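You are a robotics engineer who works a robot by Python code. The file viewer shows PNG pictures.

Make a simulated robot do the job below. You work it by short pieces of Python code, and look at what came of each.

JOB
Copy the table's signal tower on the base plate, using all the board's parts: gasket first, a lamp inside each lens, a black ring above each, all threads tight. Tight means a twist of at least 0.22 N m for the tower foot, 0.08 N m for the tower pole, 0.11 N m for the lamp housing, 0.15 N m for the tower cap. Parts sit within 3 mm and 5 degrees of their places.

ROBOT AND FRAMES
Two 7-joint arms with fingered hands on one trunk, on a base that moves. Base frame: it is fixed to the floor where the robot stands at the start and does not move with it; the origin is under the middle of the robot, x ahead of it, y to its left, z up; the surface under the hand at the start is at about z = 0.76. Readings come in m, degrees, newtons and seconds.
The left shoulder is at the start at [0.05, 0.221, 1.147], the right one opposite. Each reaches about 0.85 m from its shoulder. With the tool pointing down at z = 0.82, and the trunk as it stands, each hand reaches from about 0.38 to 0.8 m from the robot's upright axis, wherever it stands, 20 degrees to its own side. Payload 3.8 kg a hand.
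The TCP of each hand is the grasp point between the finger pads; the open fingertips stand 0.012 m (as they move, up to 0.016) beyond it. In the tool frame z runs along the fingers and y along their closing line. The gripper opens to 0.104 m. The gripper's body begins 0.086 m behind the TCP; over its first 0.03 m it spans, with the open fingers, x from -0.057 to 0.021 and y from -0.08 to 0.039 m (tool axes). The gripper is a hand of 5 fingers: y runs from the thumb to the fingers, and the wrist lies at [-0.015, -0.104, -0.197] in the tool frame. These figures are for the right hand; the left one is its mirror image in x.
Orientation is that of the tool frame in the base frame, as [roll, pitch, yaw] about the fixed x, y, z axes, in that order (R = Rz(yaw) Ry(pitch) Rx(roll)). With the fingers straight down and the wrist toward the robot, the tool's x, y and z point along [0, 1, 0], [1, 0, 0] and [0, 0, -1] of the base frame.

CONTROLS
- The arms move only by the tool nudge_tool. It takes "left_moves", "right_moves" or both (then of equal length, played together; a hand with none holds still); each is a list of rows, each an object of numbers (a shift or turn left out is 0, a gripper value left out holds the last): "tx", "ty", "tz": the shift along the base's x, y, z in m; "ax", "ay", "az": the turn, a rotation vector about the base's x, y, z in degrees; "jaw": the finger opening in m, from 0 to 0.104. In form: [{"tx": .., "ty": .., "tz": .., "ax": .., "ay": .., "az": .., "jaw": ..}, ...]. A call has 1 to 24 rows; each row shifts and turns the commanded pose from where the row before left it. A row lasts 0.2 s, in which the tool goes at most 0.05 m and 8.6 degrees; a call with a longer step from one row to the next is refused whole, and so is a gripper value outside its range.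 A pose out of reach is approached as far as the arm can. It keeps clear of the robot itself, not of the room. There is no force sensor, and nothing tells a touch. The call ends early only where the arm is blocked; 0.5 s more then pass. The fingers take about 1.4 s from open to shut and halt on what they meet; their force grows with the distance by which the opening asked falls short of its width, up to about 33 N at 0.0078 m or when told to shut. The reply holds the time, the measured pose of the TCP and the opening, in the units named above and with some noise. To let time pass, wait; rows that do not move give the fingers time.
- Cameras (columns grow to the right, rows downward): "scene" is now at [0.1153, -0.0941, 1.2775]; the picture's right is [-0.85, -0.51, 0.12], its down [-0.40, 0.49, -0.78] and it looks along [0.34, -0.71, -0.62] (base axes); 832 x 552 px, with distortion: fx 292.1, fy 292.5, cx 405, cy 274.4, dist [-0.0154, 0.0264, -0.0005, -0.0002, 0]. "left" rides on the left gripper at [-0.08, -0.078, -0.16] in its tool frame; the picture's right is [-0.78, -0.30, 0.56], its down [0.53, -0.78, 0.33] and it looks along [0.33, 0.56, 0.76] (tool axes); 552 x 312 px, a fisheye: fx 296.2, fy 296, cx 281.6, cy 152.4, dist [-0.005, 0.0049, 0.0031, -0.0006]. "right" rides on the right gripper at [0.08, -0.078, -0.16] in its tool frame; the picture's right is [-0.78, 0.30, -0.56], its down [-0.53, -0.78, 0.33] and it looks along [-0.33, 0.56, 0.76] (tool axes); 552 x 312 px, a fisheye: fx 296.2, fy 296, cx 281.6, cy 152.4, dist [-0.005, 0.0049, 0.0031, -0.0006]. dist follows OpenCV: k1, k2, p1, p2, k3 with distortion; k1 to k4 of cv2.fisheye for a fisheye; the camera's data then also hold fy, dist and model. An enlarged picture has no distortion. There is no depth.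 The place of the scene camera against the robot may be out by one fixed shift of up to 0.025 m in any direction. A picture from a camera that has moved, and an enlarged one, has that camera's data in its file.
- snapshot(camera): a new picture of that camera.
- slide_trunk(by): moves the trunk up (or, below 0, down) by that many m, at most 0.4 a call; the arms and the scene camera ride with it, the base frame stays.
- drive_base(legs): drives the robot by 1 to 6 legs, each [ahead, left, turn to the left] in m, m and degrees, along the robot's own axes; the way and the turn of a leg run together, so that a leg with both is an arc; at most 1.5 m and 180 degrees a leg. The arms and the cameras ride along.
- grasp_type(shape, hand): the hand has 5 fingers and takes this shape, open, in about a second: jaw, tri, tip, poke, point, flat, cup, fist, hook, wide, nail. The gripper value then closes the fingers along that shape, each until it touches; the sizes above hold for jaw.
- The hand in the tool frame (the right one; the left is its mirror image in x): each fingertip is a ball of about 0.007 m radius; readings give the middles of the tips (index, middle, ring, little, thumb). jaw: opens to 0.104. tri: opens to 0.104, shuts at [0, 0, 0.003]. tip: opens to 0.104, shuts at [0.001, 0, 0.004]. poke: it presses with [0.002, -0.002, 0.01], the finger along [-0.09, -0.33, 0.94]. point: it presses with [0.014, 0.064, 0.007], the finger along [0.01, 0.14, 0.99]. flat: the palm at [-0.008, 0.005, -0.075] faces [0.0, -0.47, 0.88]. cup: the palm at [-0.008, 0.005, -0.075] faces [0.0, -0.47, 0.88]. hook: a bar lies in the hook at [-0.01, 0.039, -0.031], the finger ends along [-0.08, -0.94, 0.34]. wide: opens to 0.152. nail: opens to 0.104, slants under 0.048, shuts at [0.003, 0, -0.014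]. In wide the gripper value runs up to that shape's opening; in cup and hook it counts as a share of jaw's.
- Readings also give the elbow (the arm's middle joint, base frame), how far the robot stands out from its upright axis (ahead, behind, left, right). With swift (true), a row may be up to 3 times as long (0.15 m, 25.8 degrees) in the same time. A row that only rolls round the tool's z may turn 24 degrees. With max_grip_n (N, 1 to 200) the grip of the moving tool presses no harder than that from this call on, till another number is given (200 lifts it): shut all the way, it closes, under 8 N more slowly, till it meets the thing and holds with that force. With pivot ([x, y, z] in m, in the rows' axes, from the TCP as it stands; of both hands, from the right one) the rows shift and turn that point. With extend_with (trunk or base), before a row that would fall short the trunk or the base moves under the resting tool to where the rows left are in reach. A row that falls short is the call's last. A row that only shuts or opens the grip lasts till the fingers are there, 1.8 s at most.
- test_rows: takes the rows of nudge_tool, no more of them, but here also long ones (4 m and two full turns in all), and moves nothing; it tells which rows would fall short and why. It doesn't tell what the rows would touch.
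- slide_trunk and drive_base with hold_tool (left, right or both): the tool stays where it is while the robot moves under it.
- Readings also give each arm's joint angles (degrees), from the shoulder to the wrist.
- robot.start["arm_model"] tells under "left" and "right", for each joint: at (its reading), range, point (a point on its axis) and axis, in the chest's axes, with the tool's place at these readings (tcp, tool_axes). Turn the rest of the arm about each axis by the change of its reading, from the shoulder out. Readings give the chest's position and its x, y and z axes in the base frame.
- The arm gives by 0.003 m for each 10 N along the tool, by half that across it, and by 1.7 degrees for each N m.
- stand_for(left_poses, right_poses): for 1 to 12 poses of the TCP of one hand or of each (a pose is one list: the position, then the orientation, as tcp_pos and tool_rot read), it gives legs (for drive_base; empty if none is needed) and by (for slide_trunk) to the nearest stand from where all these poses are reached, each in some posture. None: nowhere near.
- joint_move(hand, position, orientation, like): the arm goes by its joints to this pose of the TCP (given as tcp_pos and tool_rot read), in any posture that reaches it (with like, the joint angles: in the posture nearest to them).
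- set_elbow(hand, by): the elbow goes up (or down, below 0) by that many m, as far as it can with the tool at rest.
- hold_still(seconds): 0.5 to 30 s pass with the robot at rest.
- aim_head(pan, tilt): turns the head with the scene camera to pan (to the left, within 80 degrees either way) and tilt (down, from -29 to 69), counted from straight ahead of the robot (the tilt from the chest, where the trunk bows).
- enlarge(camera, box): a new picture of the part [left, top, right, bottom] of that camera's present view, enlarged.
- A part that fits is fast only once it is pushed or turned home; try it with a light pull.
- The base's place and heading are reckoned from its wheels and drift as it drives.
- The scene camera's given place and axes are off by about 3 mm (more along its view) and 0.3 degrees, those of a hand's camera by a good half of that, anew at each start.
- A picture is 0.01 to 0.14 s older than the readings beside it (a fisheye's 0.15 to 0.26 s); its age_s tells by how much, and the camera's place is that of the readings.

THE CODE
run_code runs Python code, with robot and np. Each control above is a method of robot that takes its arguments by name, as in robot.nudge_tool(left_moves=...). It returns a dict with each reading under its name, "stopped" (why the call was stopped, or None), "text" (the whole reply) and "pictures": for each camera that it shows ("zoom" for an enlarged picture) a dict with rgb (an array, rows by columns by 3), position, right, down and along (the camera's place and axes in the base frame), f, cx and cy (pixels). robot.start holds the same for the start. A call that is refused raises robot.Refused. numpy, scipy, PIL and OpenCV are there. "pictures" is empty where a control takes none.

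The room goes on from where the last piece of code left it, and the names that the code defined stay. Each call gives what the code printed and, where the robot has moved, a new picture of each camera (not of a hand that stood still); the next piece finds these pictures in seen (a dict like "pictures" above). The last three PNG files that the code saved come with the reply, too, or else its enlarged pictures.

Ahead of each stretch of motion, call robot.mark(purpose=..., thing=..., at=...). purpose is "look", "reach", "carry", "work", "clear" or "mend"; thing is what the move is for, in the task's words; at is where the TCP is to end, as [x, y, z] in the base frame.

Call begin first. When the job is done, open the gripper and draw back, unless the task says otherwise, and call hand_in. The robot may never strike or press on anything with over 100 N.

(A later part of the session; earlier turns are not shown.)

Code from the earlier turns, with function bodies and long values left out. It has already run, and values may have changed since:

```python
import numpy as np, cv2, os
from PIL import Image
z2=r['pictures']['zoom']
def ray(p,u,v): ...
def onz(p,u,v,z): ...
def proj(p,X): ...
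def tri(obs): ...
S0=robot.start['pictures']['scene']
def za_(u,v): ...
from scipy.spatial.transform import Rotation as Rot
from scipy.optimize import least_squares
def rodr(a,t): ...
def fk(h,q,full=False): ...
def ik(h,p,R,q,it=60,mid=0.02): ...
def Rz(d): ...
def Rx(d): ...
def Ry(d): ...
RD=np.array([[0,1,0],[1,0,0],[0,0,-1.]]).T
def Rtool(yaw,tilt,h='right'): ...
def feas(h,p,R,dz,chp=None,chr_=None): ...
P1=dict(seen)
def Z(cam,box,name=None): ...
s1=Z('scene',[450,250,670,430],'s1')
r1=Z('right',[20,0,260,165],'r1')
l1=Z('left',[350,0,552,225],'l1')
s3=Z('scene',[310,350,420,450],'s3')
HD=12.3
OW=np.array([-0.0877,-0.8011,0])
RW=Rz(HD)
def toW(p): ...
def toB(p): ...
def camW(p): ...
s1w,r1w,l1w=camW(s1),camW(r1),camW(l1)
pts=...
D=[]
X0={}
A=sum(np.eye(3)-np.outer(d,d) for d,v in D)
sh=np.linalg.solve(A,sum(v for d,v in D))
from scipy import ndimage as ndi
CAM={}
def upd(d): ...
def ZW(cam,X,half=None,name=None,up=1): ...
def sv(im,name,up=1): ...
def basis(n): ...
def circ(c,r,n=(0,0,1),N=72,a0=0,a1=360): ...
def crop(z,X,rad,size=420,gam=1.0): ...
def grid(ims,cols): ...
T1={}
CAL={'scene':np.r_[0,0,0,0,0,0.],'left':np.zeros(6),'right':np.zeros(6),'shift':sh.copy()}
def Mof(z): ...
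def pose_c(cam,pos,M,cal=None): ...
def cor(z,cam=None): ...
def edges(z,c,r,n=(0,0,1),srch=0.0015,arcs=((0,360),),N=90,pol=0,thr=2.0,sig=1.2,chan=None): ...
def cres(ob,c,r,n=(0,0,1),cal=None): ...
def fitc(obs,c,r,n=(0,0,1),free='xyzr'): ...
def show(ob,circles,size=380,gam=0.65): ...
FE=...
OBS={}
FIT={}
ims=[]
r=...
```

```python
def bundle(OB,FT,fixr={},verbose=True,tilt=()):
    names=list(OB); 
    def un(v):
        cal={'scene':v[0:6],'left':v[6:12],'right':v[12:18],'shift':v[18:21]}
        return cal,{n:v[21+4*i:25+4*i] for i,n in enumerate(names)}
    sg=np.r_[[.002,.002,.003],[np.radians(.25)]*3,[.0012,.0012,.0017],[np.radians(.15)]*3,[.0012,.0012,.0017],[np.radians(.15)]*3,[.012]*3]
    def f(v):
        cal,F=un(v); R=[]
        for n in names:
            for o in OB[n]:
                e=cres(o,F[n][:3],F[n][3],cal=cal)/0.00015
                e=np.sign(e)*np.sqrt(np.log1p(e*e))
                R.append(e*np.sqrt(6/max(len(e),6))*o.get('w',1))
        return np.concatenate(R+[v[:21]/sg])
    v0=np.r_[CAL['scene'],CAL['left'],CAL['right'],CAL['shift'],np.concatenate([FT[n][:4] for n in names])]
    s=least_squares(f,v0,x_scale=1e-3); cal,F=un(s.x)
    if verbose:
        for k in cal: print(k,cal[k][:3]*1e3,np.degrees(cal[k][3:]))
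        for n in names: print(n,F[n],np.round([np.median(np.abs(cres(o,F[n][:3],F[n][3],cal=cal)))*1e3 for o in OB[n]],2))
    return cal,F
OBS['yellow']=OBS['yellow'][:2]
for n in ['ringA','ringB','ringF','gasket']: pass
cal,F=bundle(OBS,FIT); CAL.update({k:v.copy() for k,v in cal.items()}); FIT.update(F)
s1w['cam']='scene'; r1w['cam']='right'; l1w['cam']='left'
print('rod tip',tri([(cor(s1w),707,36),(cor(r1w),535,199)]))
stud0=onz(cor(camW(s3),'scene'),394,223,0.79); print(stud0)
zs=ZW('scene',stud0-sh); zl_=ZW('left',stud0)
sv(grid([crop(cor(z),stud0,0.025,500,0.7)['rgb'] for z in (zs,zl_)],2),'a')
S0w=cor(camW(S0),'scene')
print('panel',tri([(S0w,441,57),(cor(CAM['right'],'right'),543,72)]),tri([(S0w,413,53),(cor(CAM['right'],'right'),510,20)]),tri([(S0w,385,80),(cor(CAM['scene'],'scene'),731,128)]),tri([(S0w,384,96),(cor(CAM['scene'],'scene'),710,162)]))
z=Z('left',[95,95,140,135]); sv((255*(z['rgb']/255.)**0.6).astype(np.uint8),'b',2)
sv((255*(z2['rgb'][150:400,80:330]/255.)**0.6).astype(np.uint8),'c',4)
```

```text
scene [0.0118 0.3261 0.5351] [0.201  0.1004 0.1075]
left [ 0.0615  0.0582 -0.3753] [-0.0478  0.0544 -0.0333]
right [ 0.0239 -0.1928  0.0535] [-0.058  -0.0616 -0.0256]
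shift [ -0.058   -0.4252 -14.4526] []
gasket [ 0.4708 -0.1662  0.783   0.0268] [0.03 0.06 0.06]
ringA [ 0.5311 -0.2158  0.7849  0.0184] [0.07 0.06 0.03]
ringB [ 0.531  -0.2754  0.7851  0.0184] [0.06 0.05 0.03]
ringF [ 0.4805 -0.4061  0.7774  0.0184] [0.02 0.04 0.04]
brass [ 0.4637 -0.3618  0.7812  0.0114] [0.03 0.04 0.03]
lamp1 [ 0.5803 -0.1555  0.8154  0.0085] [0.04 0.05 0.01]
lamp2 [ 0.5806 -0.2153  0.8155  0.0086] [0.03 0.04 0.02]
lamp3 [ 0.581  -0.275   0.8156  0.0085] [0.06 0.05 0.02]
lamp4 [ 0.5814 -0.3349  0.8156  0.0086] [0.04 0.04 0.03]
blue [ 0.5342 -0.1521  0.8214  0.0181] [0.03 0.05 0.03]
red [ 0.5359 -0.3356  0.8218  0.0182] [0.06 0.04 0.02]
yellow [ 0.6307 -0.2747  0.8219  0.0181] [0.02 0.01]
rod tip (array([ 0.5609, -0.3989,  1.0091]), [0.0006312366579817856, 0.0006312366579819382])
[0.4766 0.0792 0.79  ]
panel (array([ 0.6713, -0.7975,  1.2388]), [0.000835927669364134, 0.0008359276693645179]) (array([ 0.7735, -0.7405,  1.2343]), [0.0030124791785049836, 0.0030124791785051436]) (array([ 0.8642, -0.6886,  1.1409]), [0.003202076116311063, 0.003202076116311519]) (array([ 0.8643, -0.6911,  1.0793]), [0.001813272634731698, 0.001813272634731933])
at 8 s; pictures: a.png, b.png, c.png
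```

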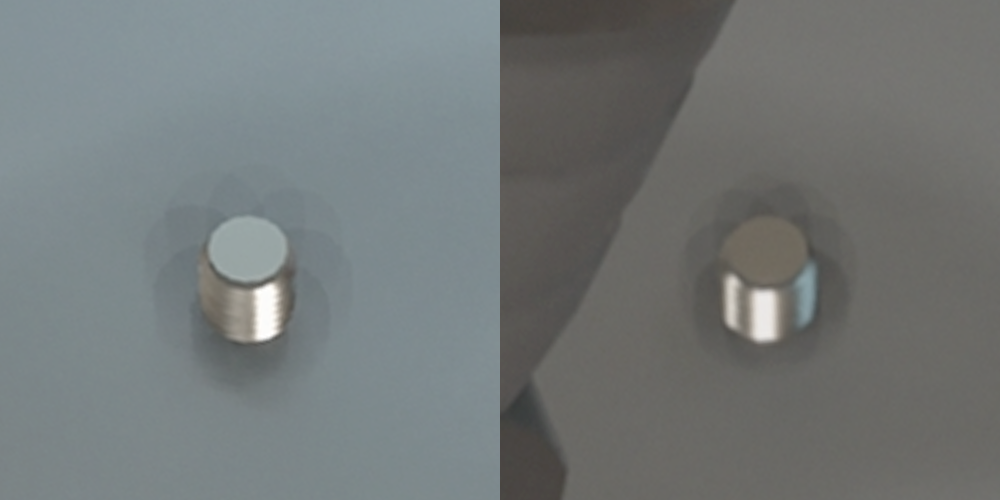

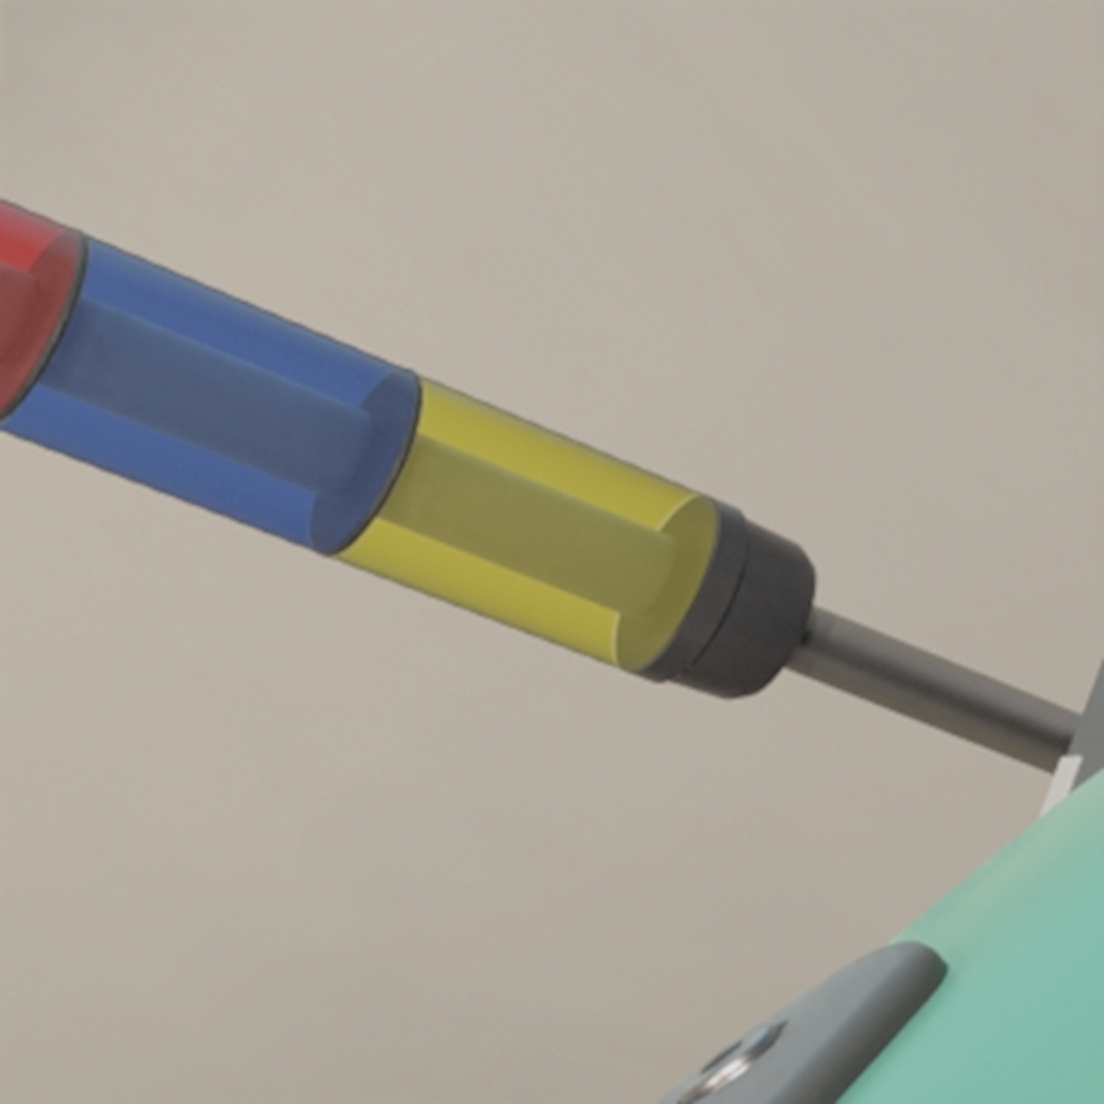

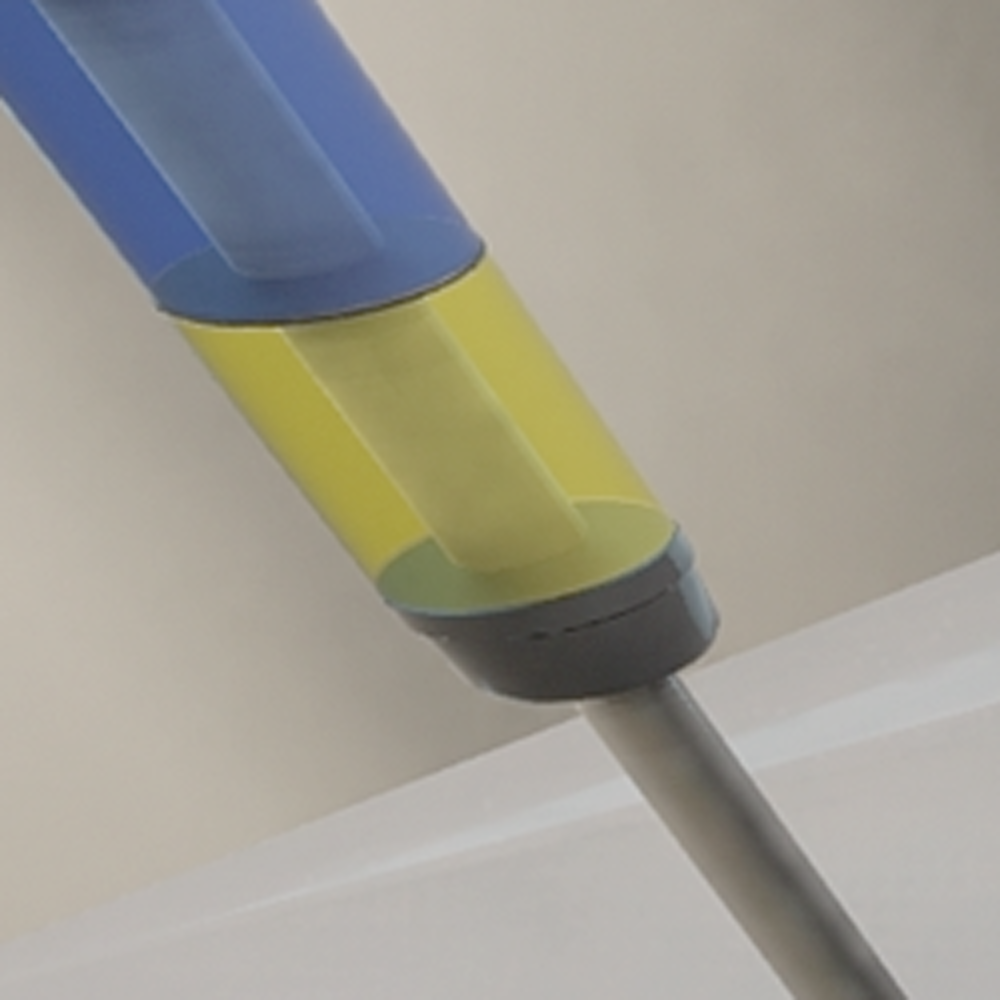

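```python
def mfit(zs,c,r,arcs=((0,360),),srch=(0.002,0.0008),free='xyzr',n=(0,0,1),size=300,name=None,**kw):
    c=np.array(c,float); obs=[]
    for i,z in enumerate(zs):
        cc=c.copy(); rr=r; ar=arcs[i] if isinstance(arcs,list) else arcs
        for s_ in srch:
            ob=edges(z,cc,rr,n=n,srch=s_,arcs=ar,**kw); x,e=fitc([ob],cc,rr,n=n,free='xy' if 'r' not in free else 'xyr'); cc=x[:3]; rr=x[3]
        obs.append(ob)
    x,e=fitc(obs,c,r,n=n,free=free)
    ims=[show(o,[(x[:3],x[3],(x[4],x[5],1))],size) for o in obs]
    return x,e,obs,ims
IM=[]
x,e,OBS['stud'],ims=mfit([zs,zl_],stud0,0.004,srch=(0.001,0.0005),arcs=((50,310),)); print('stud',x,e); IM+=ims+[ims[0]*0]; FIT['stud']=x
T=lambda n:[T1[n][c] for c in ('scene','right','left')]
x,e,OBS['foot'],ims=mfit(T('foot'),[0.4715,-0.241,0.779],0.0268,arcs=((70,140),(220,290)),srch=(0.003,0.001)); print('foot flange',x,e); IM+=ims; FIT['foot']=x
x,e,_,ims=mfit(T('foot'),[0.4715,-0.241,0.7985],0.0073,srch=(0.001,0.0005),arcs=((-100,100),)); print('foot hole',x,e); IM+=ims
x,e,OBS['housing'],ims=mfit(T('housing'),[0.5615,-0.399,0.790],0.0183,arcs=((90,160),(200,270)),srch=(0.003,0.001)); print('housing',x,e); IM+=ims; FIT['housing']=x
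x,e,_,ims=mfit(T('cap'),[0.631,-0.3675,0.786],0.0183,arcs=((-80,80),),srch=(0.003,0.001)); print('cap',x,e); IM+=ims; FIT['cap']=x
x,e,_,ims=mfit(T('green')[1:],[0.6305,-0.2152,0.822],0.0182,arcs=((85,275),),srch=(0.002,0.001)); print('green',x,e); IM+=ims; FIT['green']=x
sv(grid(IM,6),'a')
ST={}
def rd(r):
    ST.update({k:v for k,v in r.items() if k not in('pictures',)}); upd(r.get('pictures',{})); return r
robot.mark(purpose='reach',thing='gasket',at=toB([0.471,-0.166,0.786]).tolist())
r=rd(robot.grasp_type(shape='tri',hand='right')); print(r['text'])
```

```text
stud [0.4787 0.0799 0.7868 0.004  0.     0.    ] 0.04476018056139684
foot flange [ 0.4711 -0.2409  0.779   0.0268  0.      0.    ] 0.05009997379012085
foot hole [ 0.4709 -0.2407  0.8007  0.008   0.      0.    ] 0.07511051180235795
housing [ 0.5616 -0.3996  0.7924  0.0181  0.      0.    ] 0.028626062492671044
cap [ 0.6378 -0.3684  0.7733  0.0181  0.      0.    ] 0.04427938507017477
green [ 0.6304 -0.215   0.8216  0.0181  0.      0.    ] 0.025929894286955163
time: 8.9
left_tcp_pos: [0.3416, -0.7877, 1.0887]
left_tool_rot: [-179.9, 0.0, 102.4]
left_finger_gap: 0.104
left_shape: jaw
left_fingertips: [[-0.0059, 0.0579, 0.004], [0.0112, 0.0588, 0.004], [0.0272, 0.0604, 0.0004], [0.0431, 0.0568, -0.0188], [0.0002, -0.0598, 0.0021]]
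left_joint angles: [96.3, 7.5, -65.2, 107.1, 55.0, -115.2, 82.9]
left_elbow: [0.1956, -0.5011, 1.1515]
right_tcp_pos: [0.3358, -1.2169, 1.0566]
right_tool_rot: [-179.9, 0.0, 102.2]
right_finger_gap: 0.1022
right_shape: tri
right_fingertips: [[0.0086, 0.0574, 0.0026], [-0.009, 0.0594, 0.0039], [-0.0256, -0.0083, -0.0512], [-0.0374, -0.0094, -0.056], [0.0004, -0.0589, 0.002]]
right_joint angles: [-6.3, 53.0, 64.5, 121.5, 74.2, -107.1, -2.7]
right_elbow: [0.0334, -1.2545, 0.9944]
trunk travel left (down, up): [-0.225, 0.231]
robot x, y, heading: [-0.0877, -0.8011, 12.3]
stands out: [0.499, 0.375, 0.358, 0.561]
chest position: [-0.078, -0.7965, 1.1512]
chest axes: [[0.9673, 0.2109, -0.141], [-0.213, 0.977, 0.0001], [0.1378, 0.0299, 0.99]]
head pan, tilt: [-0.1, 28.0]
at 9 s; pictures: scene, a.png
```

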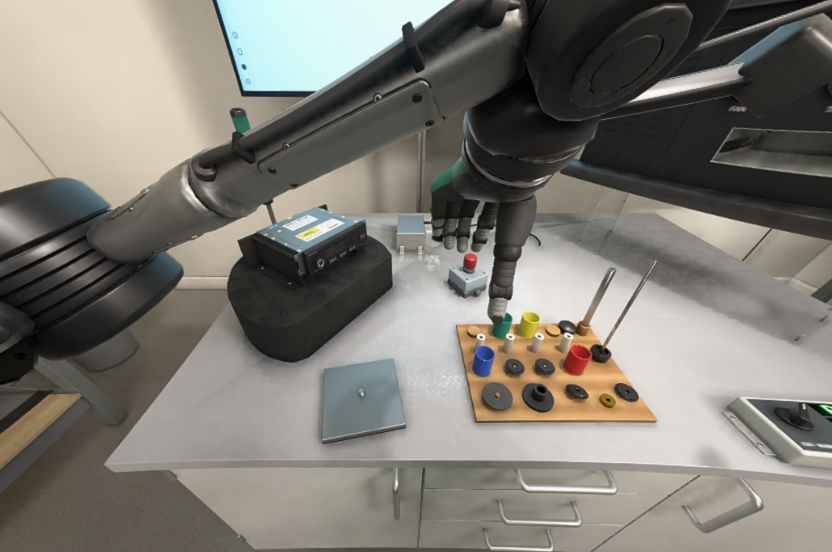

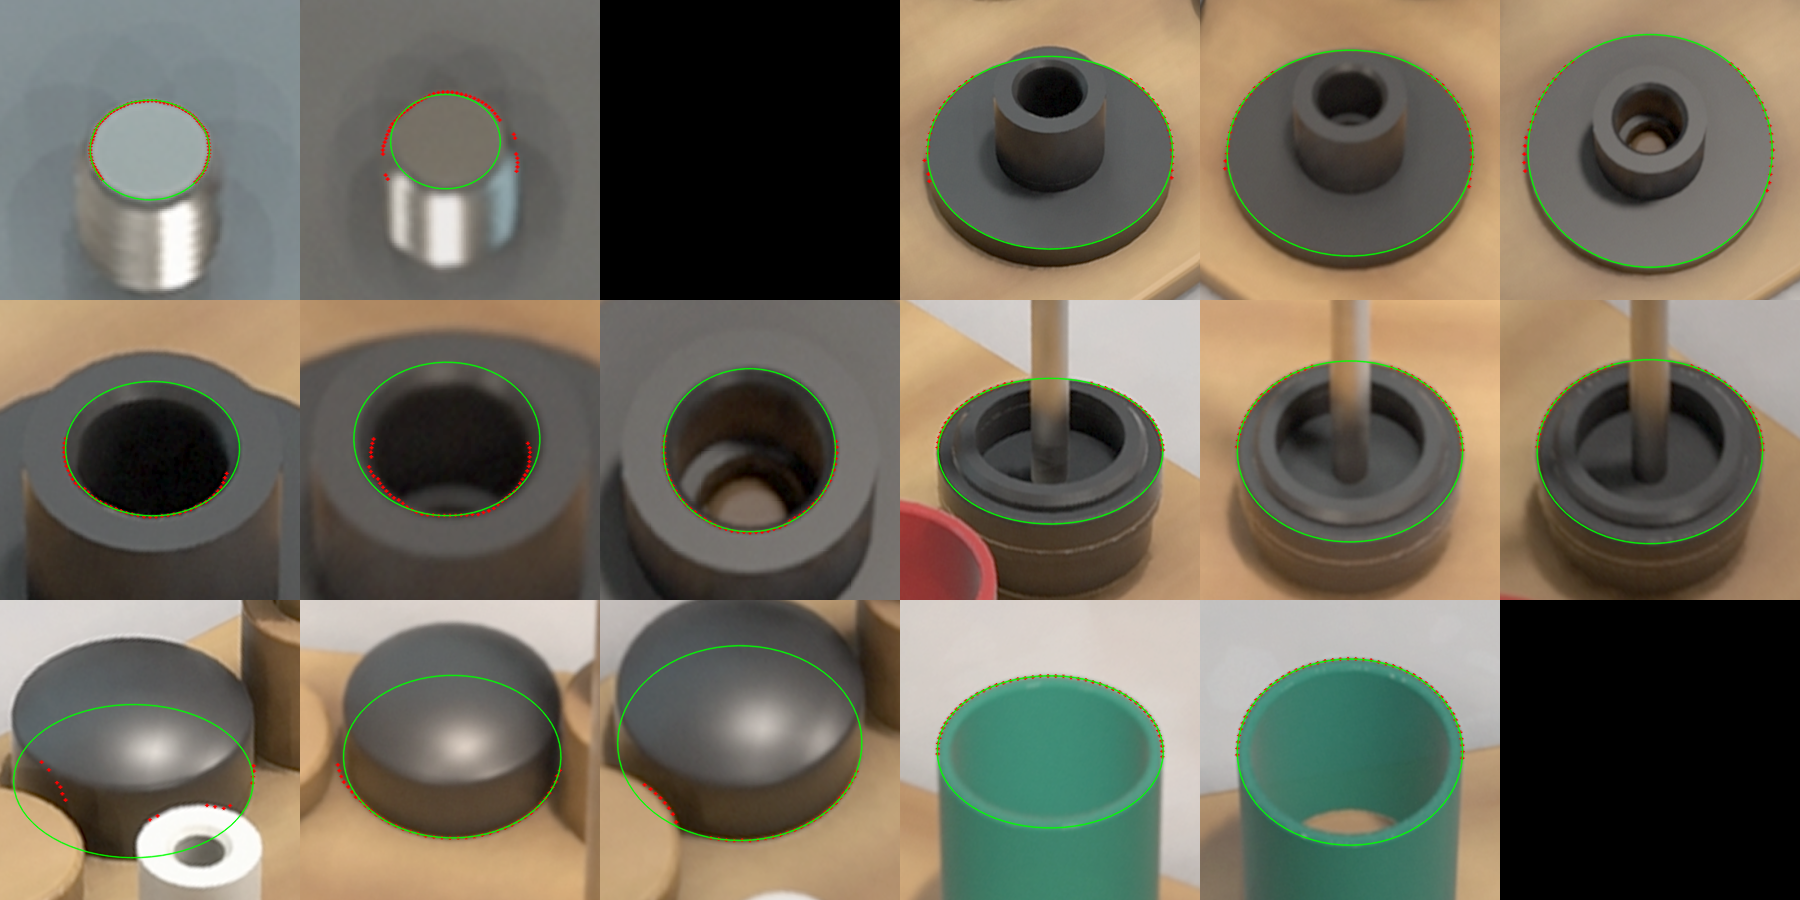

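```python
def Rp(v): return Rz(v[3])@Rx(v[4])@Ry(v[5])@RD
def par(R):
    return Rot.from_matrix(R@RD.T).as_euler('ZXY',degrees=True)
def meas(h,st=None):
    st=ST if st is None else st
    return toW(st[h+'_tcp_pos']), RW.T@Rot.from_euler('xyz',st[h+'_tool_rot'],degrees=True).as_matrix()
def chest():
    Rc=RW.T@np.array(ST['chest axes']).T; U,_,Vt=np.linalg.svd(Rc); return toW(ST['chest position']),U@Vt
CMD={}
for h in ('left','right'):
    p,R=meas(h); CMD[h]=np.r_[p,par(R),0.104]; print(h,CMD[h])
print(chest())
occ=np.array([(0,205),(30,200),(70,210),(130,135),(165,103),(205,95),(255,112),(285,130),(280,148),(255,160),(215,175),(255,205),(285,250),(335,285),(330,312),(0,312)],np.int32)
mk=np.ones((312,552),np.uint8); cv2.fillPoly(mk,[occ],0); mk[0]=mk[-1]=0; mk[:,0]=mk[:,-1]=0
DT=cv2.distanceTransform(mk,cv2.DIST_L2,5)
CT={'left':(np.array([-0.08,-0.078,-0.16]),np.array([[-0.78,-0.30,0.56],[0.53,-0.78,0.33],[0.33,0.56,0.76]]).T)}
for h in ('left','right'):
    p,R=meas(h); c=CAM[h]; CT[h]=(R.T@(c['position']-p),R.T@Mof(c)); print(CT[h])
def handcam(h,v):
    R=Rp(v); q=dict(CAM[h]); q['position']=v[:3]+R@CT[h][0]; M=R@CT[h][1]; q['right'],q['down'],q['along']=M.T; return q
AX=np.array([0.4787,0.0799]); TP=np.array([[*AX,z] for z in np.linspace(0.775,1.26,12)])
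rng=np.random.default_rng(0); cand=[]
for k in range(60000):
    v=np.r_[rng.uniform([0.3,0.28,0.95],[0.5,0.5,1.15]),rng.uniform([-90,-70,-70],[10,10,20])]
    R=Rp(v); c=v[:3]+R@CT['left'][0]; M=R@CT['left'][1]; d=(TP-c)@M
    th=np.arctan2(np.hypot(d[:,0],d[:,1]),d[:,2]); ph=np.arctan2(d[:,1],d[:,0])
    u=281.6+296*th*np.cos(ph); w=152.4+296*th*np.sin(ph)
    if u.min()<0 or u.max()>551 or w.min()<0 or w.max()>311: continue
    m=DT[w.astype(int),u.astype(int)].min()
    if m<20 or np.linalg.norm(v[:2]-AX)<0.28: continue
    cand.append((np.linalg.norm(c[:2]-AX)+0.001*np.degrees(Rot.from_matrix(R@RD.T).magnitude()),m,v,c))
cand.sort(key=lambda a:a[0]); print(len(cand))
cp,cr=chest()
for s_,m,v,c in cand[:15]:
    q,ep,er=ik('left',cr.T@(v[:3]-cp),cr.T@Rp(v),[20,30,-20,100,0,-30,0])
    print(round(s_,3),round(float(m)),v.round(3),c.round(2),np.round(np.degrees(np.arctan2(*(c[:2]-AX)[::-1]))),q.round(0),round(ep,3))
```

```text
left [ 0.4223 -0.0784  1.0887  0.1     0.      0.1     0.104 ]
right [ 0.3252 -0.4965  1.0566 -0.1     0.      0.1     0.104 ]
(array([0.0105, 0.0024, 1.1512]), array([[ 0.99  ,  0.    ,  0.141 ],
       [-0.    ,  1.    , -0.0001],
       [-0.141 ,  0.0001,  0.99  ]]))
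(array([-0.0811, -0.0775, -0.1596]), array([[-0.7752,  0.5363,  0.3339],
       [-0.2968, -0.7758,  0.5569],
       [ 0.5577,  0.3326,  0.7605]]))
(array([ 0.0785, -0.0781, -0.1593]), array([[-0.7756, -0.5366, -0.3324],
       [ 0.2966, -0.7747,  0.5584],
       [-0.5571,  0.3345,  0.7601]]))
1790
0.404 29 [  0.444   0.359   1.149  -8.299 -44.072  -3.332] [0.37 0.42 1.32] 108.0 [ 17.  73.  27. 101. 113. -82.  23.] 0.0
0.437 23 [  0.438   0.359   1.138 -25.492 -44.226 -20.254] [0.33 0.44 1.28] 112.0 [  8.  65.  36. 103. 117. -78.  10.] 0.0
0.443 37 [  0.442   0.373   1.134 -13.59  -49.615  -6.162] [0.37 0.46 1.29] 107.0 [ 14.  70.  29.  97. 118. -83.  16.] 0.0
0.444 31 [  0.305   0.308   1.149   4.842 -44.666 -23.821] [0.17 0.32 1.29] 142.0 [-14.  43.  80. 143. 101. -83.  47.] 0.029
0.45 33 [  0.358   0.338   1.111   6.758 -55.888   2.184] [0.28 0.42 1.27] 121.0 [-13.  51.  61. 124. 110. -83.  39.] 0.0
0.451 27 [  0.318   0.347   1.132   7.211 -45.127 -13.561] [0.2  0.37 1.29] 133.0 [-18.  43.  78. 140. 102. -84.  42.] 0.0
0.453 22 [  0.303   0.33    1.142  -0.063 -35.887 -32.964] [0.15 0.32 1.26] 144.0 [-16.  38.  83. 143. 100. -80.  32.] 0.032
0.457 21 [  0.413   0.369   1.142 -16.415 -52.05   -1.806] [0.35 0.46 1.3 ] 108.0 [ 13.  72.  30.  95. 124. -89.  16.] 0.0
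0.459 21 [  0.386   0.361   1.115   0.921 -56.034  10.762] [0.34 0.46 1.28] 110.0 [ -3.  64.  46. 105. 120. -89.  28.] 0.0
0.46 26 [  0.347   0.33    1.15    4.87  -58.927   3.751] [0.27 0.42 1.3 ] 121.0 [ -9.  54.  61. 122. 116. -86.  43.] 0.0
0.46 22 [  0.474   0.405   1.128 -25.221 -40.167 -24.093] [0.36 0.47 1.27] 107.0 [ 14.  68.  29.  93. 117. -75.  -0.] 0.0
0.46 25 [  0.465   0.368   1.129   6.741 -59.989  17.668] [0.43 0.48 1.29] 98.0 [ 34.  68.   8.  86. 119. -89.  27.] 0.0
0.461 23 [  0.358   0.358   1.118   7.578 -54.623  10.276] [0.3  0.44 1.28] 116.0 [-12.  58.  59. 115. 116. -89.  35.] 0.0
0.462 28 [  0.351   0.33    1.085   7.513 -60.299   2.816] [0.27 0.42 1.24] 122.0 [-16.  44.  60. 127. 110. -81.  37.] 0.0
0.462 24 [  0.32    0.347   1.136 -82.346   5.94   19.126] [0.22 0.35 1.3 ] 133.0 [ 41. 108.  -2. 119. 131. -93. -53.] 0.0
at 9 s; pictures: none, as the robot has not moved
```

```python
cand=[]
for k in range(150000):
    v=np.r_[rng.uniform([0.28,0.26,0.95],[0.48,0.48,1.1]),rng.uniform([-100,-90,-90],[0,10,0])]
    R=Rp(v); c=v[:3]+R@CT['left'][0]
    if not 1.0<c[2]<1.13: continue
    M=R@CT['left'][1]; d=(TP-c)@M
    th=np.arctan2(np.hypot(d[:,0],d[:,1]),d[:,2]); ph=np.arctan2(d[:,1],d[:,0])
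    u=281.6+296*th*np.cos(ph); w=152.4+296*th*np.sin(ph)
    if u.min()<0 or u.max()>551 or w.min()<0 or w.max()>311: continue
    m=DT[w.astype(int),u.astype(int)].min()
    if m<18 or np.linalg.norm(v[:2]-AX)<0.28: continue
    cand.append((np.linalg.norm(c[:2]-AX)+0.001*np.degrees(Rot.from_matrix(R@RD.T).magnitude()),m,v,c))
cand.sort(key=lambda a:a[0]); print(len(cand))
for s_,m,v,c in cand[:16]:
    q,ep,er=ik('left',cr.T@(v[:3]-cp),cr.T@Rp(v),[20,30,-20,100,0,-30,0])
    print(round(s_,3),round(float(m)),v.round(3),c.round(2),np.round(np.degrees(np.arctan2(*(c[:2]-AX)[::-1]))),q.round(0),round(ep,3))
```

```text
2416
0.498 19 [  0.317   0.309   0.997 -13.523 -60.915 -45.777] [0.16 0.36 1.1 ] 139.0 [-65.  23.  53. 143. -32.  28. 147.] 0.005
0.5 23 [  0.31    0.307   1.086 -24.326   4.154 -66.563] [0.11 0.31 1.07] 148.0 [-65.  24.  64. 143.  -2.  40.  70.] 0.027
0.504 21 [  0.465   0.366   1.004 -21.665 -70.513  -7.257] [0.42 0.51 1.13] 98.0 [ 19.  52.  14.  80. 122. -88.   3.] 0.0
0.506 18 [  0.35    0.344   1.007 -15.792 -63.753 -40.618] [0.2  0.41 1.11] 130.0 [-24.  14.  55. 133. 106. -63.   8.] 0.0
0.509 23 [  0.326   0.316   1.039 -32.123   6.164 -67.392] [0.13 0.34 1.02] 143.0 [-41.  14.  54. 139. -37.  52.  93.] 0.0
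0.514 20 [  0.287   0.31    1.076 -22.637   0.352 -63.552] [0.09 0.3  1.08] 150.0 [-65.  17.  65. 143.  -9.  44.  79.] 0.034
0.515 27 [  0.28    0.287   1.057 -25.532   6.601 -62.472] [0.09 0.29 1.05] 152.0 [-65.  17.  60. 143. -12.  48.  71.] 0.038
0.517 25 [  0.407   0.38    1.002 -23.699 -64.302 -27.837] [0.3  0.49 1.12] 113.0 [ -9.  39.  44. 105. 116. -76.   4.] 0.0
0.517 22 [  0.414   0.356   1.034 -48.464   8.999 -70.092] [0.24 0.44 1.  ] 124.0 [-31.  51.  40. 108. -12.  60.  75.] 0.0
0.52 21 [  0.332   0.35    1.    -20.482 -58.015 -46.987] [0.17 0.41 1.1 ] 133.0 [-25.   8.  58. 133. 109. -65.  -2.] 0.0
0.52 20 [  0.337   0.322   1.024 -41.865   0.022 -64.639] [0.15 0.38 1.02] 138.0 [-39.  25.  52. 130. -34.  57.  98.] 0.0
0.521 24 [  0.366   0.358   1.091 -40.996  -0.977 -61.887] [0.18 0.41 1.1 ] 132.0 [-36.  38.  61. 126. -34.  53. 112.] 0.0
0.522 18 [  0.479   0.383   1.007 -27.059 -71.125 -15.815] [0.42 0.52 1.13] 98.0 [ 22.  51.  15.  75. 121. -87.   1.] 0.0
0.522 20 [  0.328   0.342   1.004  -5.116 -69.513 -23.485] [0.2  0.43 1.12] 128.0 [-24.  15.  58. 131. 108. -72.  16.] 0.0
0.524 26 [  0.364   0.366   0.987 -19.189 -66.197 -32.082] [0.24 0.47 1.1 ] 122.0 [-18.  25.  52. 118. 112. -72.   5.] 0.0
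0.524 19 [  0.39    0.36    1.045 -46.389   1.867 -66.508] [0.21 0.43 1.03] 127.0 [-33.  43.  48. 115. -22.  57.  92.] 0.0
at 9 s; pictures: none, as the robot has not moved
```

```python
def ang(a,b): return np.degrees(Rot.from_matrix(Rp(a)@Rp(b).T).magnitude())
def traj(v0,wps,Ts=0.4,N=None,wmax=37.):
    """wps: (pose6, speed share, jaw or None); gives poses per row and the jaw orders"""
    V=[np.array(v0[:6],float)];t=[0.];J=[]
    for v,s,j in wps:
        v=np.array(v[:6],float); a=V[-1]
        A=sum(ang(a+(v-a)*k/6,a+(v-a)*(k+1)/6) for k in range(6))
        T_=max(np.linalg.norm(v[:3]-a[:3])/(0.21*s),A/(wmax*min(1,s*1.5)),0.02)
        if j is not None: J.append((t[-1],j))
        V.append(v); t.append(t[-1]+T_)
    V=np.array(V); t=np.array(t); tot=t[-1]+Ts
    n=max(1,int(np.ceil(tot/0.2-0.15))) if N is None else N
    out=[]; ks=np.linspace(-Ts,0,21)
    for i in range(1,n+1):
        tt=tot*i/n+ks
        out.append([np.interp(tt,t,V[:,k]).mean() for k in range(6)])
    jaws={min(n-1,int(np.ceil((tj+(Ts/2 if tj>0 else 0))/tot*n-1e-9))):j for tj,j in J}
    return np.array(out),jaws
def rows_of(v0,P,jaws={}):
    rows=[];a=np.array(v0[:6])
    for i,v in enumerate(P):
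        d=RW@(v[:3]-a[:3]); w=RW@np.degrees(Rot.from_matrix(Rp(v)@Rp(a).T).as_rotvec())
        row=dict(zip(('tx','ty','tz','ax','ay','az'),[float(round(x,6)) for x in (*d,*w)]))
        if i in jaws: row['jaw']=float(jaws[i])
        rows.append(row); a=v
    return rows
def status(h='right'):
    p,R=meas(h); c=CMD[h]
    e=np.degrees(Rot.from_matrix(R@Rp(c).T).as_rotvec())
    print(h,'t',ST['time'],'pos',p.round(4),'par',par(R).round(1),'err mm',((p-c[:3])*1e3).round(1),'deg',e.round(2),'gap',ST[h+'_finger_gap'],'q',np.round(ST[h+'_joint angles']).astype(int),'stopped:',ST['stopped'])
def play(plans,test=False,**kw):
    hs=list(plans); rows={h:rows_of(CMD[h],*plans[h]) for h in hs}; n=len(rows[hs[0]])
    if test:
        k=int(np.ceil(n/24)); rr={}
        for h in hs:
            P=plans[h][0]; idx=sorted(set(list(range(k-1,n,k))+[n-1]))[-24:]; rr[h+'_moves']=rows_of(CMD[h],P[idx])
        print(n,'rows:',robot.test_rows(**rr)['text']); return
    k=int(np.ceil(n/24)); cuts=np.linspace(0,n,k+1).round().astype(int)
    for a,b in zip(cuts[:-1],cuts[1:]):
        r=rd(robot.nudge_tool(**{h+'_moves':rows[h][a:b] for h in hs},**kw))
        for h in hs: CMD[h][:6]=plans[h][0][b-1]
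        if r['stopped']:
            print('STOPPED',r['text']); break
    for h in hs: status(h)
    return r
def go(wps,h='right',test=False,Ts=0.4,wmax=37.,**kw):
    return play({h:traj(CMD[h],wps,Ts=Ts,wmax=wmax)},test=test,**kw)
def mark(purpose,thing,at): robot.mark(purpose=purpose,thing=thing,at=[round(float(x),4) for x in toB(np.array(at[:3]))])
def tips(h='right'):
    p,R=meas(h); return p+np.array(ST[h+'_fingertips'])@R.T
LP=np.array([0.407,0.38,1.002,-23.7,-64.3,-27.8])
G=np.r_[FIT['gasket'][:2],0.835,-40,0,0]
pl=traj(CMD['left'],[(LP,1,None)],Ts=0.6)
pr=traj(CMD['right'],[(np.r_[0.44,-0.21,0.90,-35,0,0],1,0.072),(G,0.7,None)],Ts=0.6)
N=max(len(pl[0]),len(pr[0]))
pl=traj(CMD['left'],[(LP,1,None)],Ts=0.6,N=N)
pr=traj(CMD['right'],[(np.r_[0.44,-0.21,0.90,-35,0,0],1,0.072),(G,0.7,None)],Ts=0.6,N=N)
play({'left':pl,'right':pr},test=True)
```

```text
14 rows: left hand would fall short: row 6 (row 6: joint 4 at its end (1 is at the shoulder); short by 0.01 m and 1.0 degrees; another posture of the arm reaches the last pose; with extend_with the robot looks for a place from which the rows are in reach)
left fingertips at the last pose, as now bent (base frame): [[0.284, -0.336, 1.018], [0.287, -0.329, 1.002], [0.288, -0.318, 0.989], [0.281, -0.296, 0.982], [0.173, -0.36, 0.989]]
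right fingertips at the last pose, as now bent (base frame): [[0.464, -0.883, 0.833], [0.457, -0.899, 0.832], [0.39, -0.882, 0.887], [0.383, -0.892, 0.892], [0.356, -0.836, 0.833]]
at 9 s; pictures: scene
```

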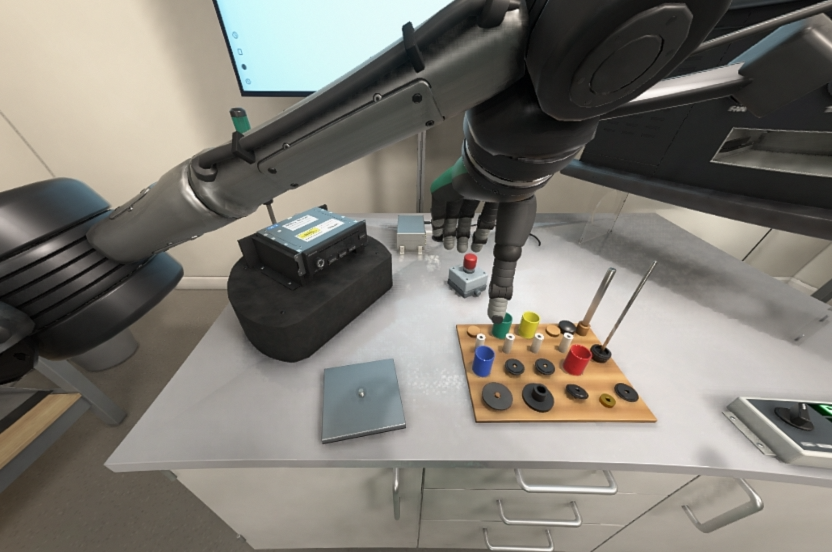

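```python
wl=[(np.r_[0.49,0.13,1.05,-8,-28,-8],1,None),(LP,1,None)]
wr=[(np.r_[0.44,-0.21,0.90,-35,0,0],1,0.072),(G,0.7,None)]
N=max(len(traj(CMD['left'],wl,Ts=0.7)[0]),len(traj(CMD['right'],wr,Ts=0.6)[0]))
pl=traj(CMD['left'],wl,Ts=0.7,N=N); pr=traj(CMD['right'],wr,Ts=0.6,N=N)
play({'left':pl,'right':pr},test=True)
```

```text
16 rows: every row is in reach
left fingertips at the last pose, as now bent (base frame): [[0.284, -0.336, 1.019], [0.287, -0.329, 1.003], [0.288, -0.318, 0.989], [0.281, -0.296, 0.983], [0.173, -0.36, 0.99]]
right fingertips at the last pose, as now bent (base frame): [[0.464, -0.882, 0.832], [0.457, -0.899, 0.831], [0.39, -0.882, 0.887], [0.383, -0.892, 0.892], [0.356, -0.836, 0.833]]
at 9 s; pictures: scene
```

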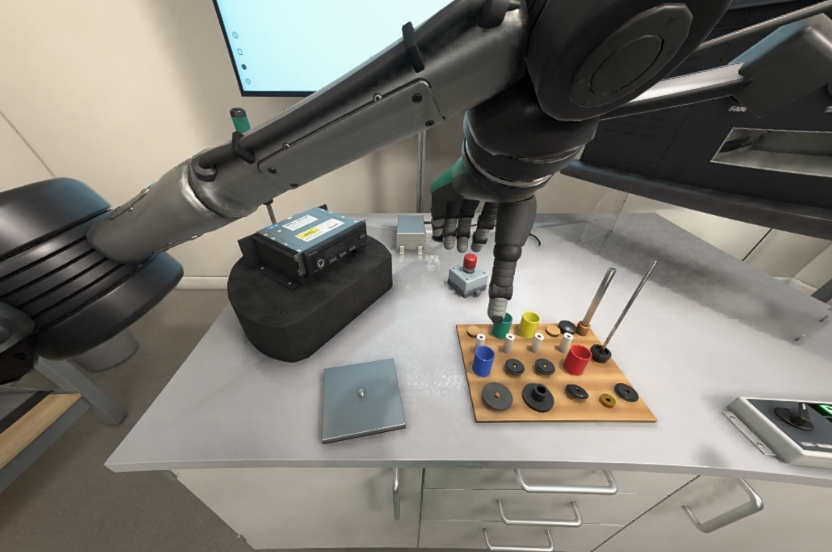

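```python
mark('reach','gasket',G)
r=play({'left':pl,'right':pr}); print(r['text']); print(tips())
```

```text
left t 13.1 pos [0.408  0.3797 1.0013] par [-24.4 -64.1 -28.7] err mm [ 1.  -0.3 -0.7] deg [ 0.02 -0.44  0.11] gap 0.104 q [ 116  113 -118  105  165  -52  -28] stopped: None
right t 13.1 pos [ 0.4707 -0.1661  0.8342] par [-39.8  -0.3   0.1] err mm [-0.1  0.1 -0.8] deg [-0.17  0.27  0.2 ] gap 0.0715 q [  42   36  -49  119   12 -110   86] stopped: None
time: 13.1
left_tcp_pos: [0.23, -0.3432, 1.0013]
left_tool_rot: [151.3, 64.1, 77.9]
left_finger_gap: 0.104
left_shape: jaw
left_fingertips: [[-0.0059, 0.0579, 0.004], [0.0112, 0.0588, 0.004], [0.0272, 0.0604, 0.0004], [0.0431, 0.0568, -0.0188], [0.0002, -0.0598, 0.0021]]
left_joint angles: [115.5, 112.9, -118.0, 104.6, 165.0, -51.5, -28.2]
left_elbow: [-0.2253, -0.3178, 1.1039]
right_tcp_pos: [0.4076, -0.8631, 0.8342]
right_tool_rot: [-179.9, 0.3, 62.5]
right_finger_gap: 0.0715
right_shape: tri
right_fingertips: [[0.008, 0.0433, 0.0034], [-0.0079, 0.043, 0.0037], [-0.025, -0.0064, -0.0548], [-0.0356, -0.0077, -0.062], [-0.0003, -0.0446, 0.003]]
right_joint angles: [41.5, 36.3, -49.3, 119.3, 11.7, -110.5, 86.2]
right_elbow: [0.1911, -1.1249, 0.9466]
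left joints allow a turn about the tool's z of: [30.0, -150.0]
right joints allow a turn about the tool's z of: [10.0, -260.0]
trunk travel left (down, up): [-0.225, 0.231]
robot x, y, heading: [-0.0877, -0.8011, 12.3]
stands out: [0.528, 0.375, 0.616, 0.448]
chest position: [-0.0773, -0.7973, 1.1502]
chest axes: [[0.9668, 0.2108, -0.1443], [-0.2131, 0.977, -0.0001], [0.1409, 0.0308, 0.9895]]
head pan, tilt: [-0.1, 28.0]
[[ 0.5091 -0.1877  0.8307]
 [ 0.4987 -0.1997  0.8305]
 [ 0.4501 -0.181   0.8891]
 [ 0.4423 -0.1883  0.8964]
 [ 0.4363 -0.1378  0.8313]]
at 13 s; pictures: scene, right, left
```

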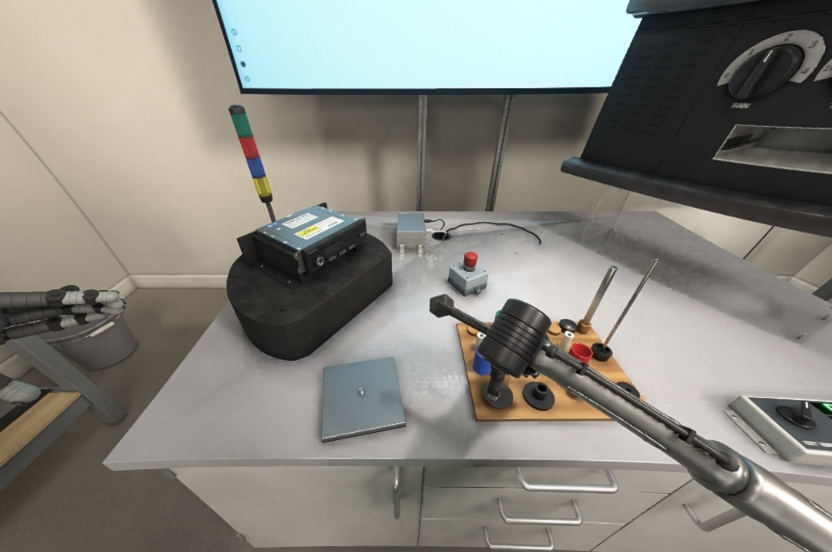

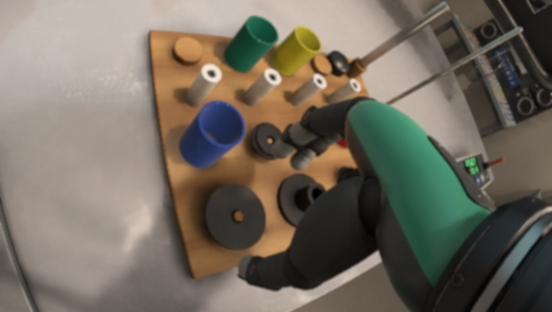

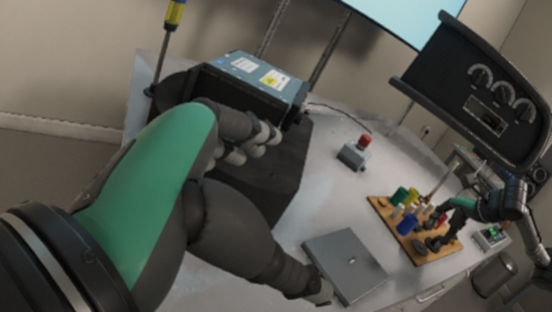

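```python
ARC={n:FE[n][2] for n in FE}; ARC.update(stud=((0,360),),foot=((70,140),(220,290)),housing=((90,160),(200,270)),green=((85,275),))
def ZC(cam,X,**kw):
    X=np.asarray(X,float)[:3]
    return ZW(cam,X-(CAL['shift'] if cam=='scene' else 0),**kw)
def observe(cam,names,add=True,size=250):
    IM=[]
    for n in names:
        c,r=FIT[n][:3],FIT[n][3]
        L=np.linalg.norm(c-CAM[cam]['position']); half=max(44,296*(r+0.008)/L)
        try:
            z=ZC(cam,c,half=half); cc=c.copy()
            for s_ in (0.002,0.0007):
                ob=edges(z,cc,r,srch=s_,arcs=ARC[n]); x,e=fitc([ob],cc,r,free='xy'); cc=x[:3]
        except Exception as ex: print(n,ex); continue
        ok=e<0.09 and len(ob['rays'])>15 and np.linalg.norm(cc-c)<0.003
        print(cam,n,'shift mm',((cc-c)*1e3)[:2].round(2),'res',round(e,3),ok)
        if ok and add: OBS[n].append(ob)
        IM.append(show(ob,[(cc,r)],size))
    return IM
OBS['stud']=OBS['stud'][:1]
IM=observe('right',['gasket','ringA','blue','lamp1','lamp2','lamp3','green','yellow'])+observe('left',['stud','lamp1','blue'])+observe('scene',['stud'])
sv(grid(IM,6),'a')
z=ZC('left',[0.47,-0.166,0.86],half=50); sv(crop(cor(z),[0.47,-0.166,0.87],0.11,900,0.7)['rgb'],'b')
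z=Z('right',[200,90,420,312]); sv((255*(z['rgb']/255.)**0.7).astype(np.uint8),'c',1.6)
```

```text
numpy/_core/fromnumeric.py:3860: RuntimeWarning: Mean of empty slice.
  return _methods._mean(a, axis=axis, dtype=dtype,
numpy/_core/_methods.py:144: RuntimeWarning: invalid value encountered in scalar divide
  ret = ret.dtype.type(ret / rcount)
right gasket shift mm [0. 0.] res nan False
right ringA shift mm [0. 0.] res nan False
right blue shift mm [0. 0.] res nan False
right lamp1 shift mm [0. 0.] res nan False
right lamp2 shift mm [0. 0.] res nan False
right lamp3 shift mm [0. 0.] res nan False
right green shift mm [0. 0.] res nan False
right yellow shift mm [0. 0.] res nan False
left stud shift mm [0. 0.] res nan False
left lamp1 shift mm [0. 0.] res nan False
left blue shift mm [0. 0.] res nan False
scene stud shift mm [-0.08  0.06] res 0.021 True
at 13 s; pictures: a.png, b.png, c.png
```

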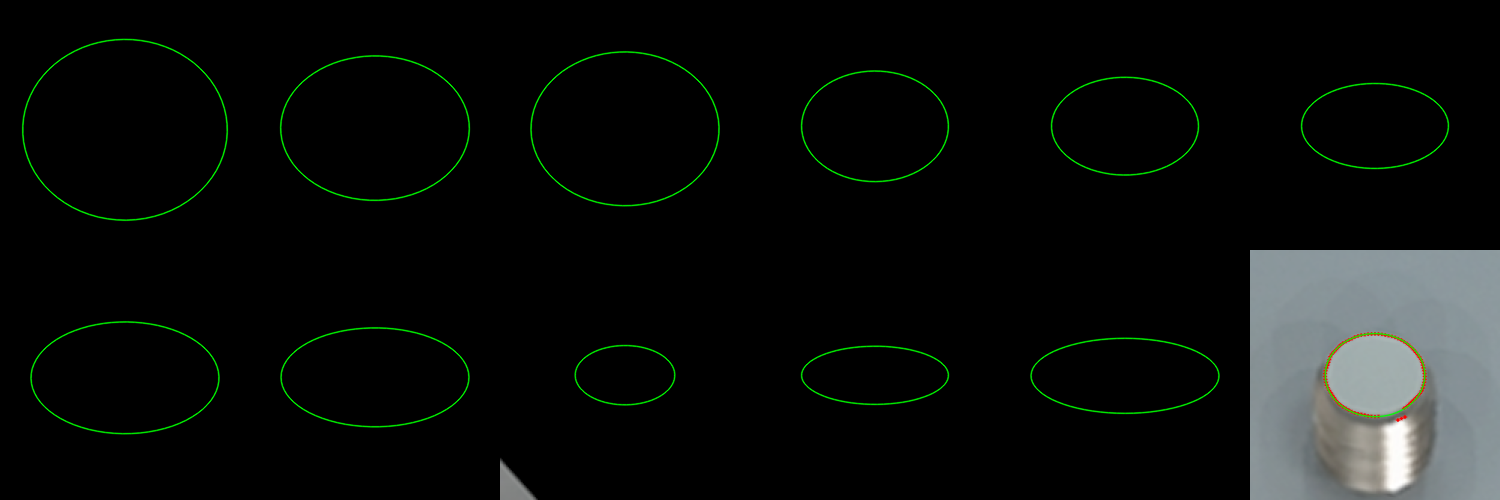

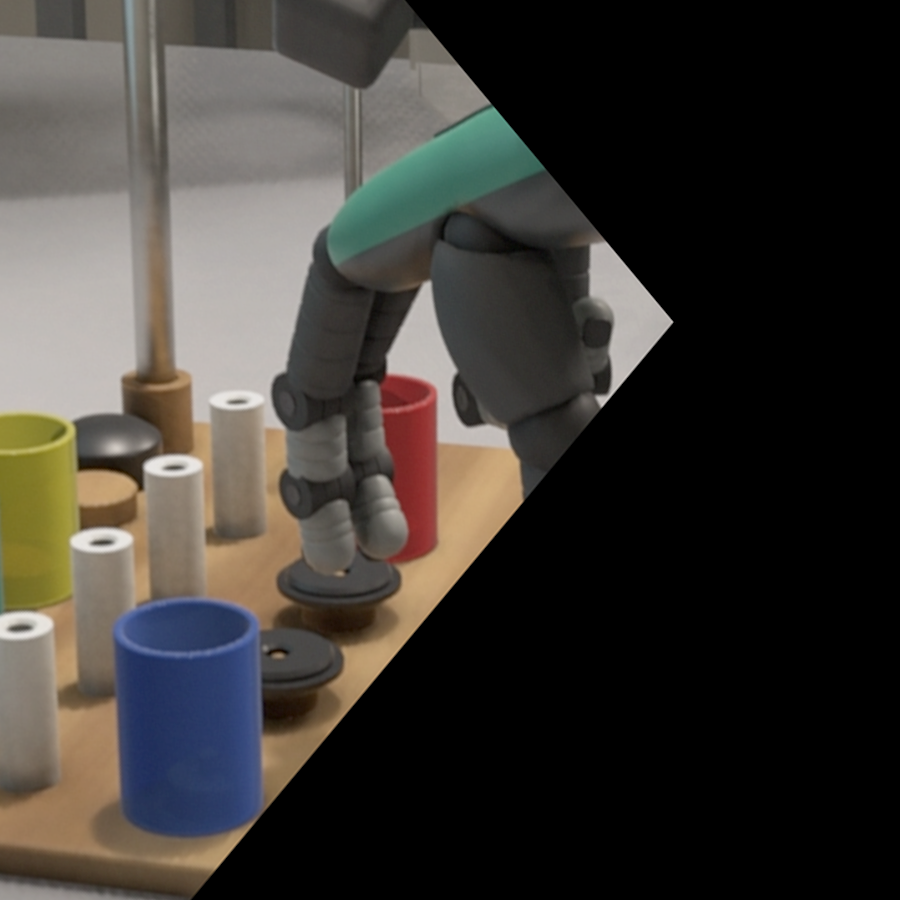

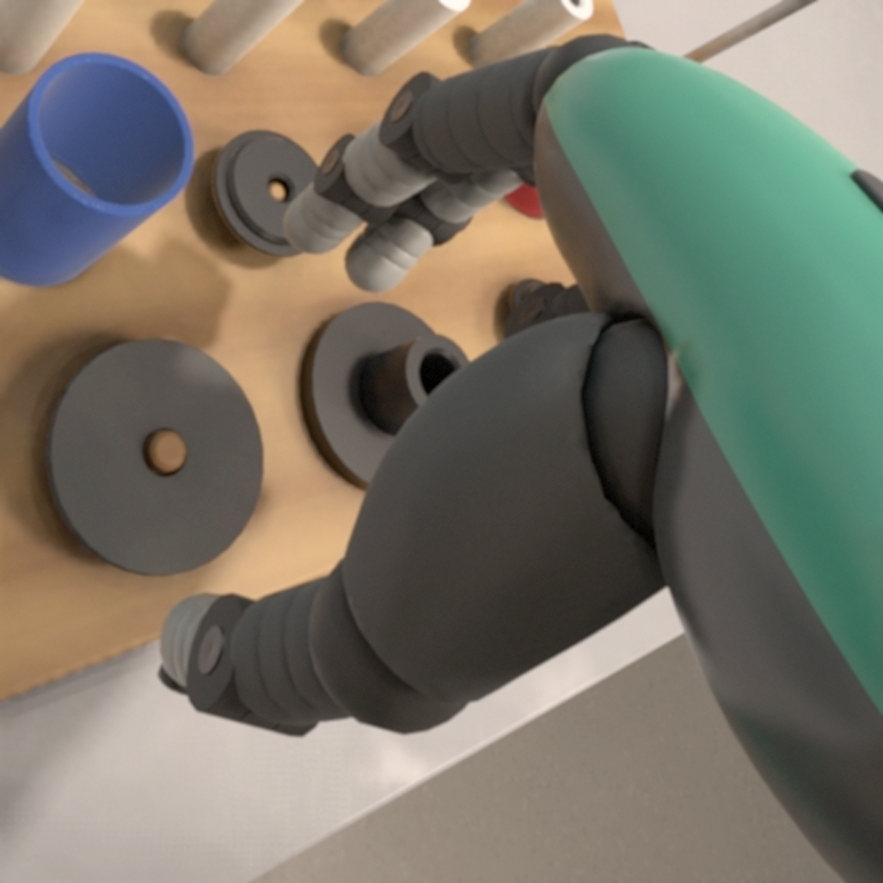

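```python
FR={}
def fresh(cam):
    if FR.get(cam)!=ST['time']:
        r=robot.snapshot(camera=cam); upd(r['pictures']); FR[cam]=ST['time']
    return CAM[cam]
def ZC(cam,X,**kw):
    fresh(cam); X=np.asarray(X,float)[:3]
    return ZW(cam,X-(CAL['shift'] if cam=='scene' else 0),**kw)
for c in ('left','right','scene'): fresh(c)
IM=observe('right',['gasket','ringA','blue','lamp1','lamp2','lamp3','green','yellow'])+observe('left',['stud','lamp1','blue'])
sv(grid(IM,6),'a')
z=ZC('left',[0.47,-0.166,0.86],half=50); sv(crop(cor(z),[0.47,-0.166,0.87],0.11,900,0.7)['rgb'],'b')
for k in range(4):
    p=robot.snapshot(camera='right')['pictures']['right']; print(p['position'],p['along'],p['right'])
```

```text
right gasket shift mm [1.45 3.04] res 0.037 False
right ringA shift mm [0.06 0.64] res 0.23 False
right blue shift mm [-0.32  1.46] res 0.211 False
right lamp1 shift mm [-0.06 -1.68] res 0.187 False
right lamp2 shift mm [-0.24 -1.17] res 0.265 False
right lamp3 shift mm [-0.02 -1.05] res 0.21 False
right green shift mm [-0.79  1.91] res 0.193 False
right yellow shift mm [1.05 3.68] res 0.019 False
left stud shift mm [0.16 2.39] res 0.029 True
left lamp1 shift mm [ 0.9  -0.18] res 0.146 False
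left blue shift mm [0.05 1.35] res 0.285 False
[ 0.3754 -0.7558  0.9931] [ 0.3385 -0.5557 -0.7595] [-0.0946 -0.8231  0.56  ]
[ 0.3754 -0.7558  0.9931] [ 0.3385 -0.5557 -0.7595] [-0.0946 -0.8231  0.56  ]
[ 0.3754 -0.7558  0.9931] [ 0.3385 -0.5557 -0.7595] [-0.0946 -0.8231  0.56  ]
[ 0.3754 -0.7558  0.9931] [ 0.3385 -0.5557 -0.7595] [-0.0946 -0.8231  0.56  ]
at 13 s; pictures: a.png, b.png
```

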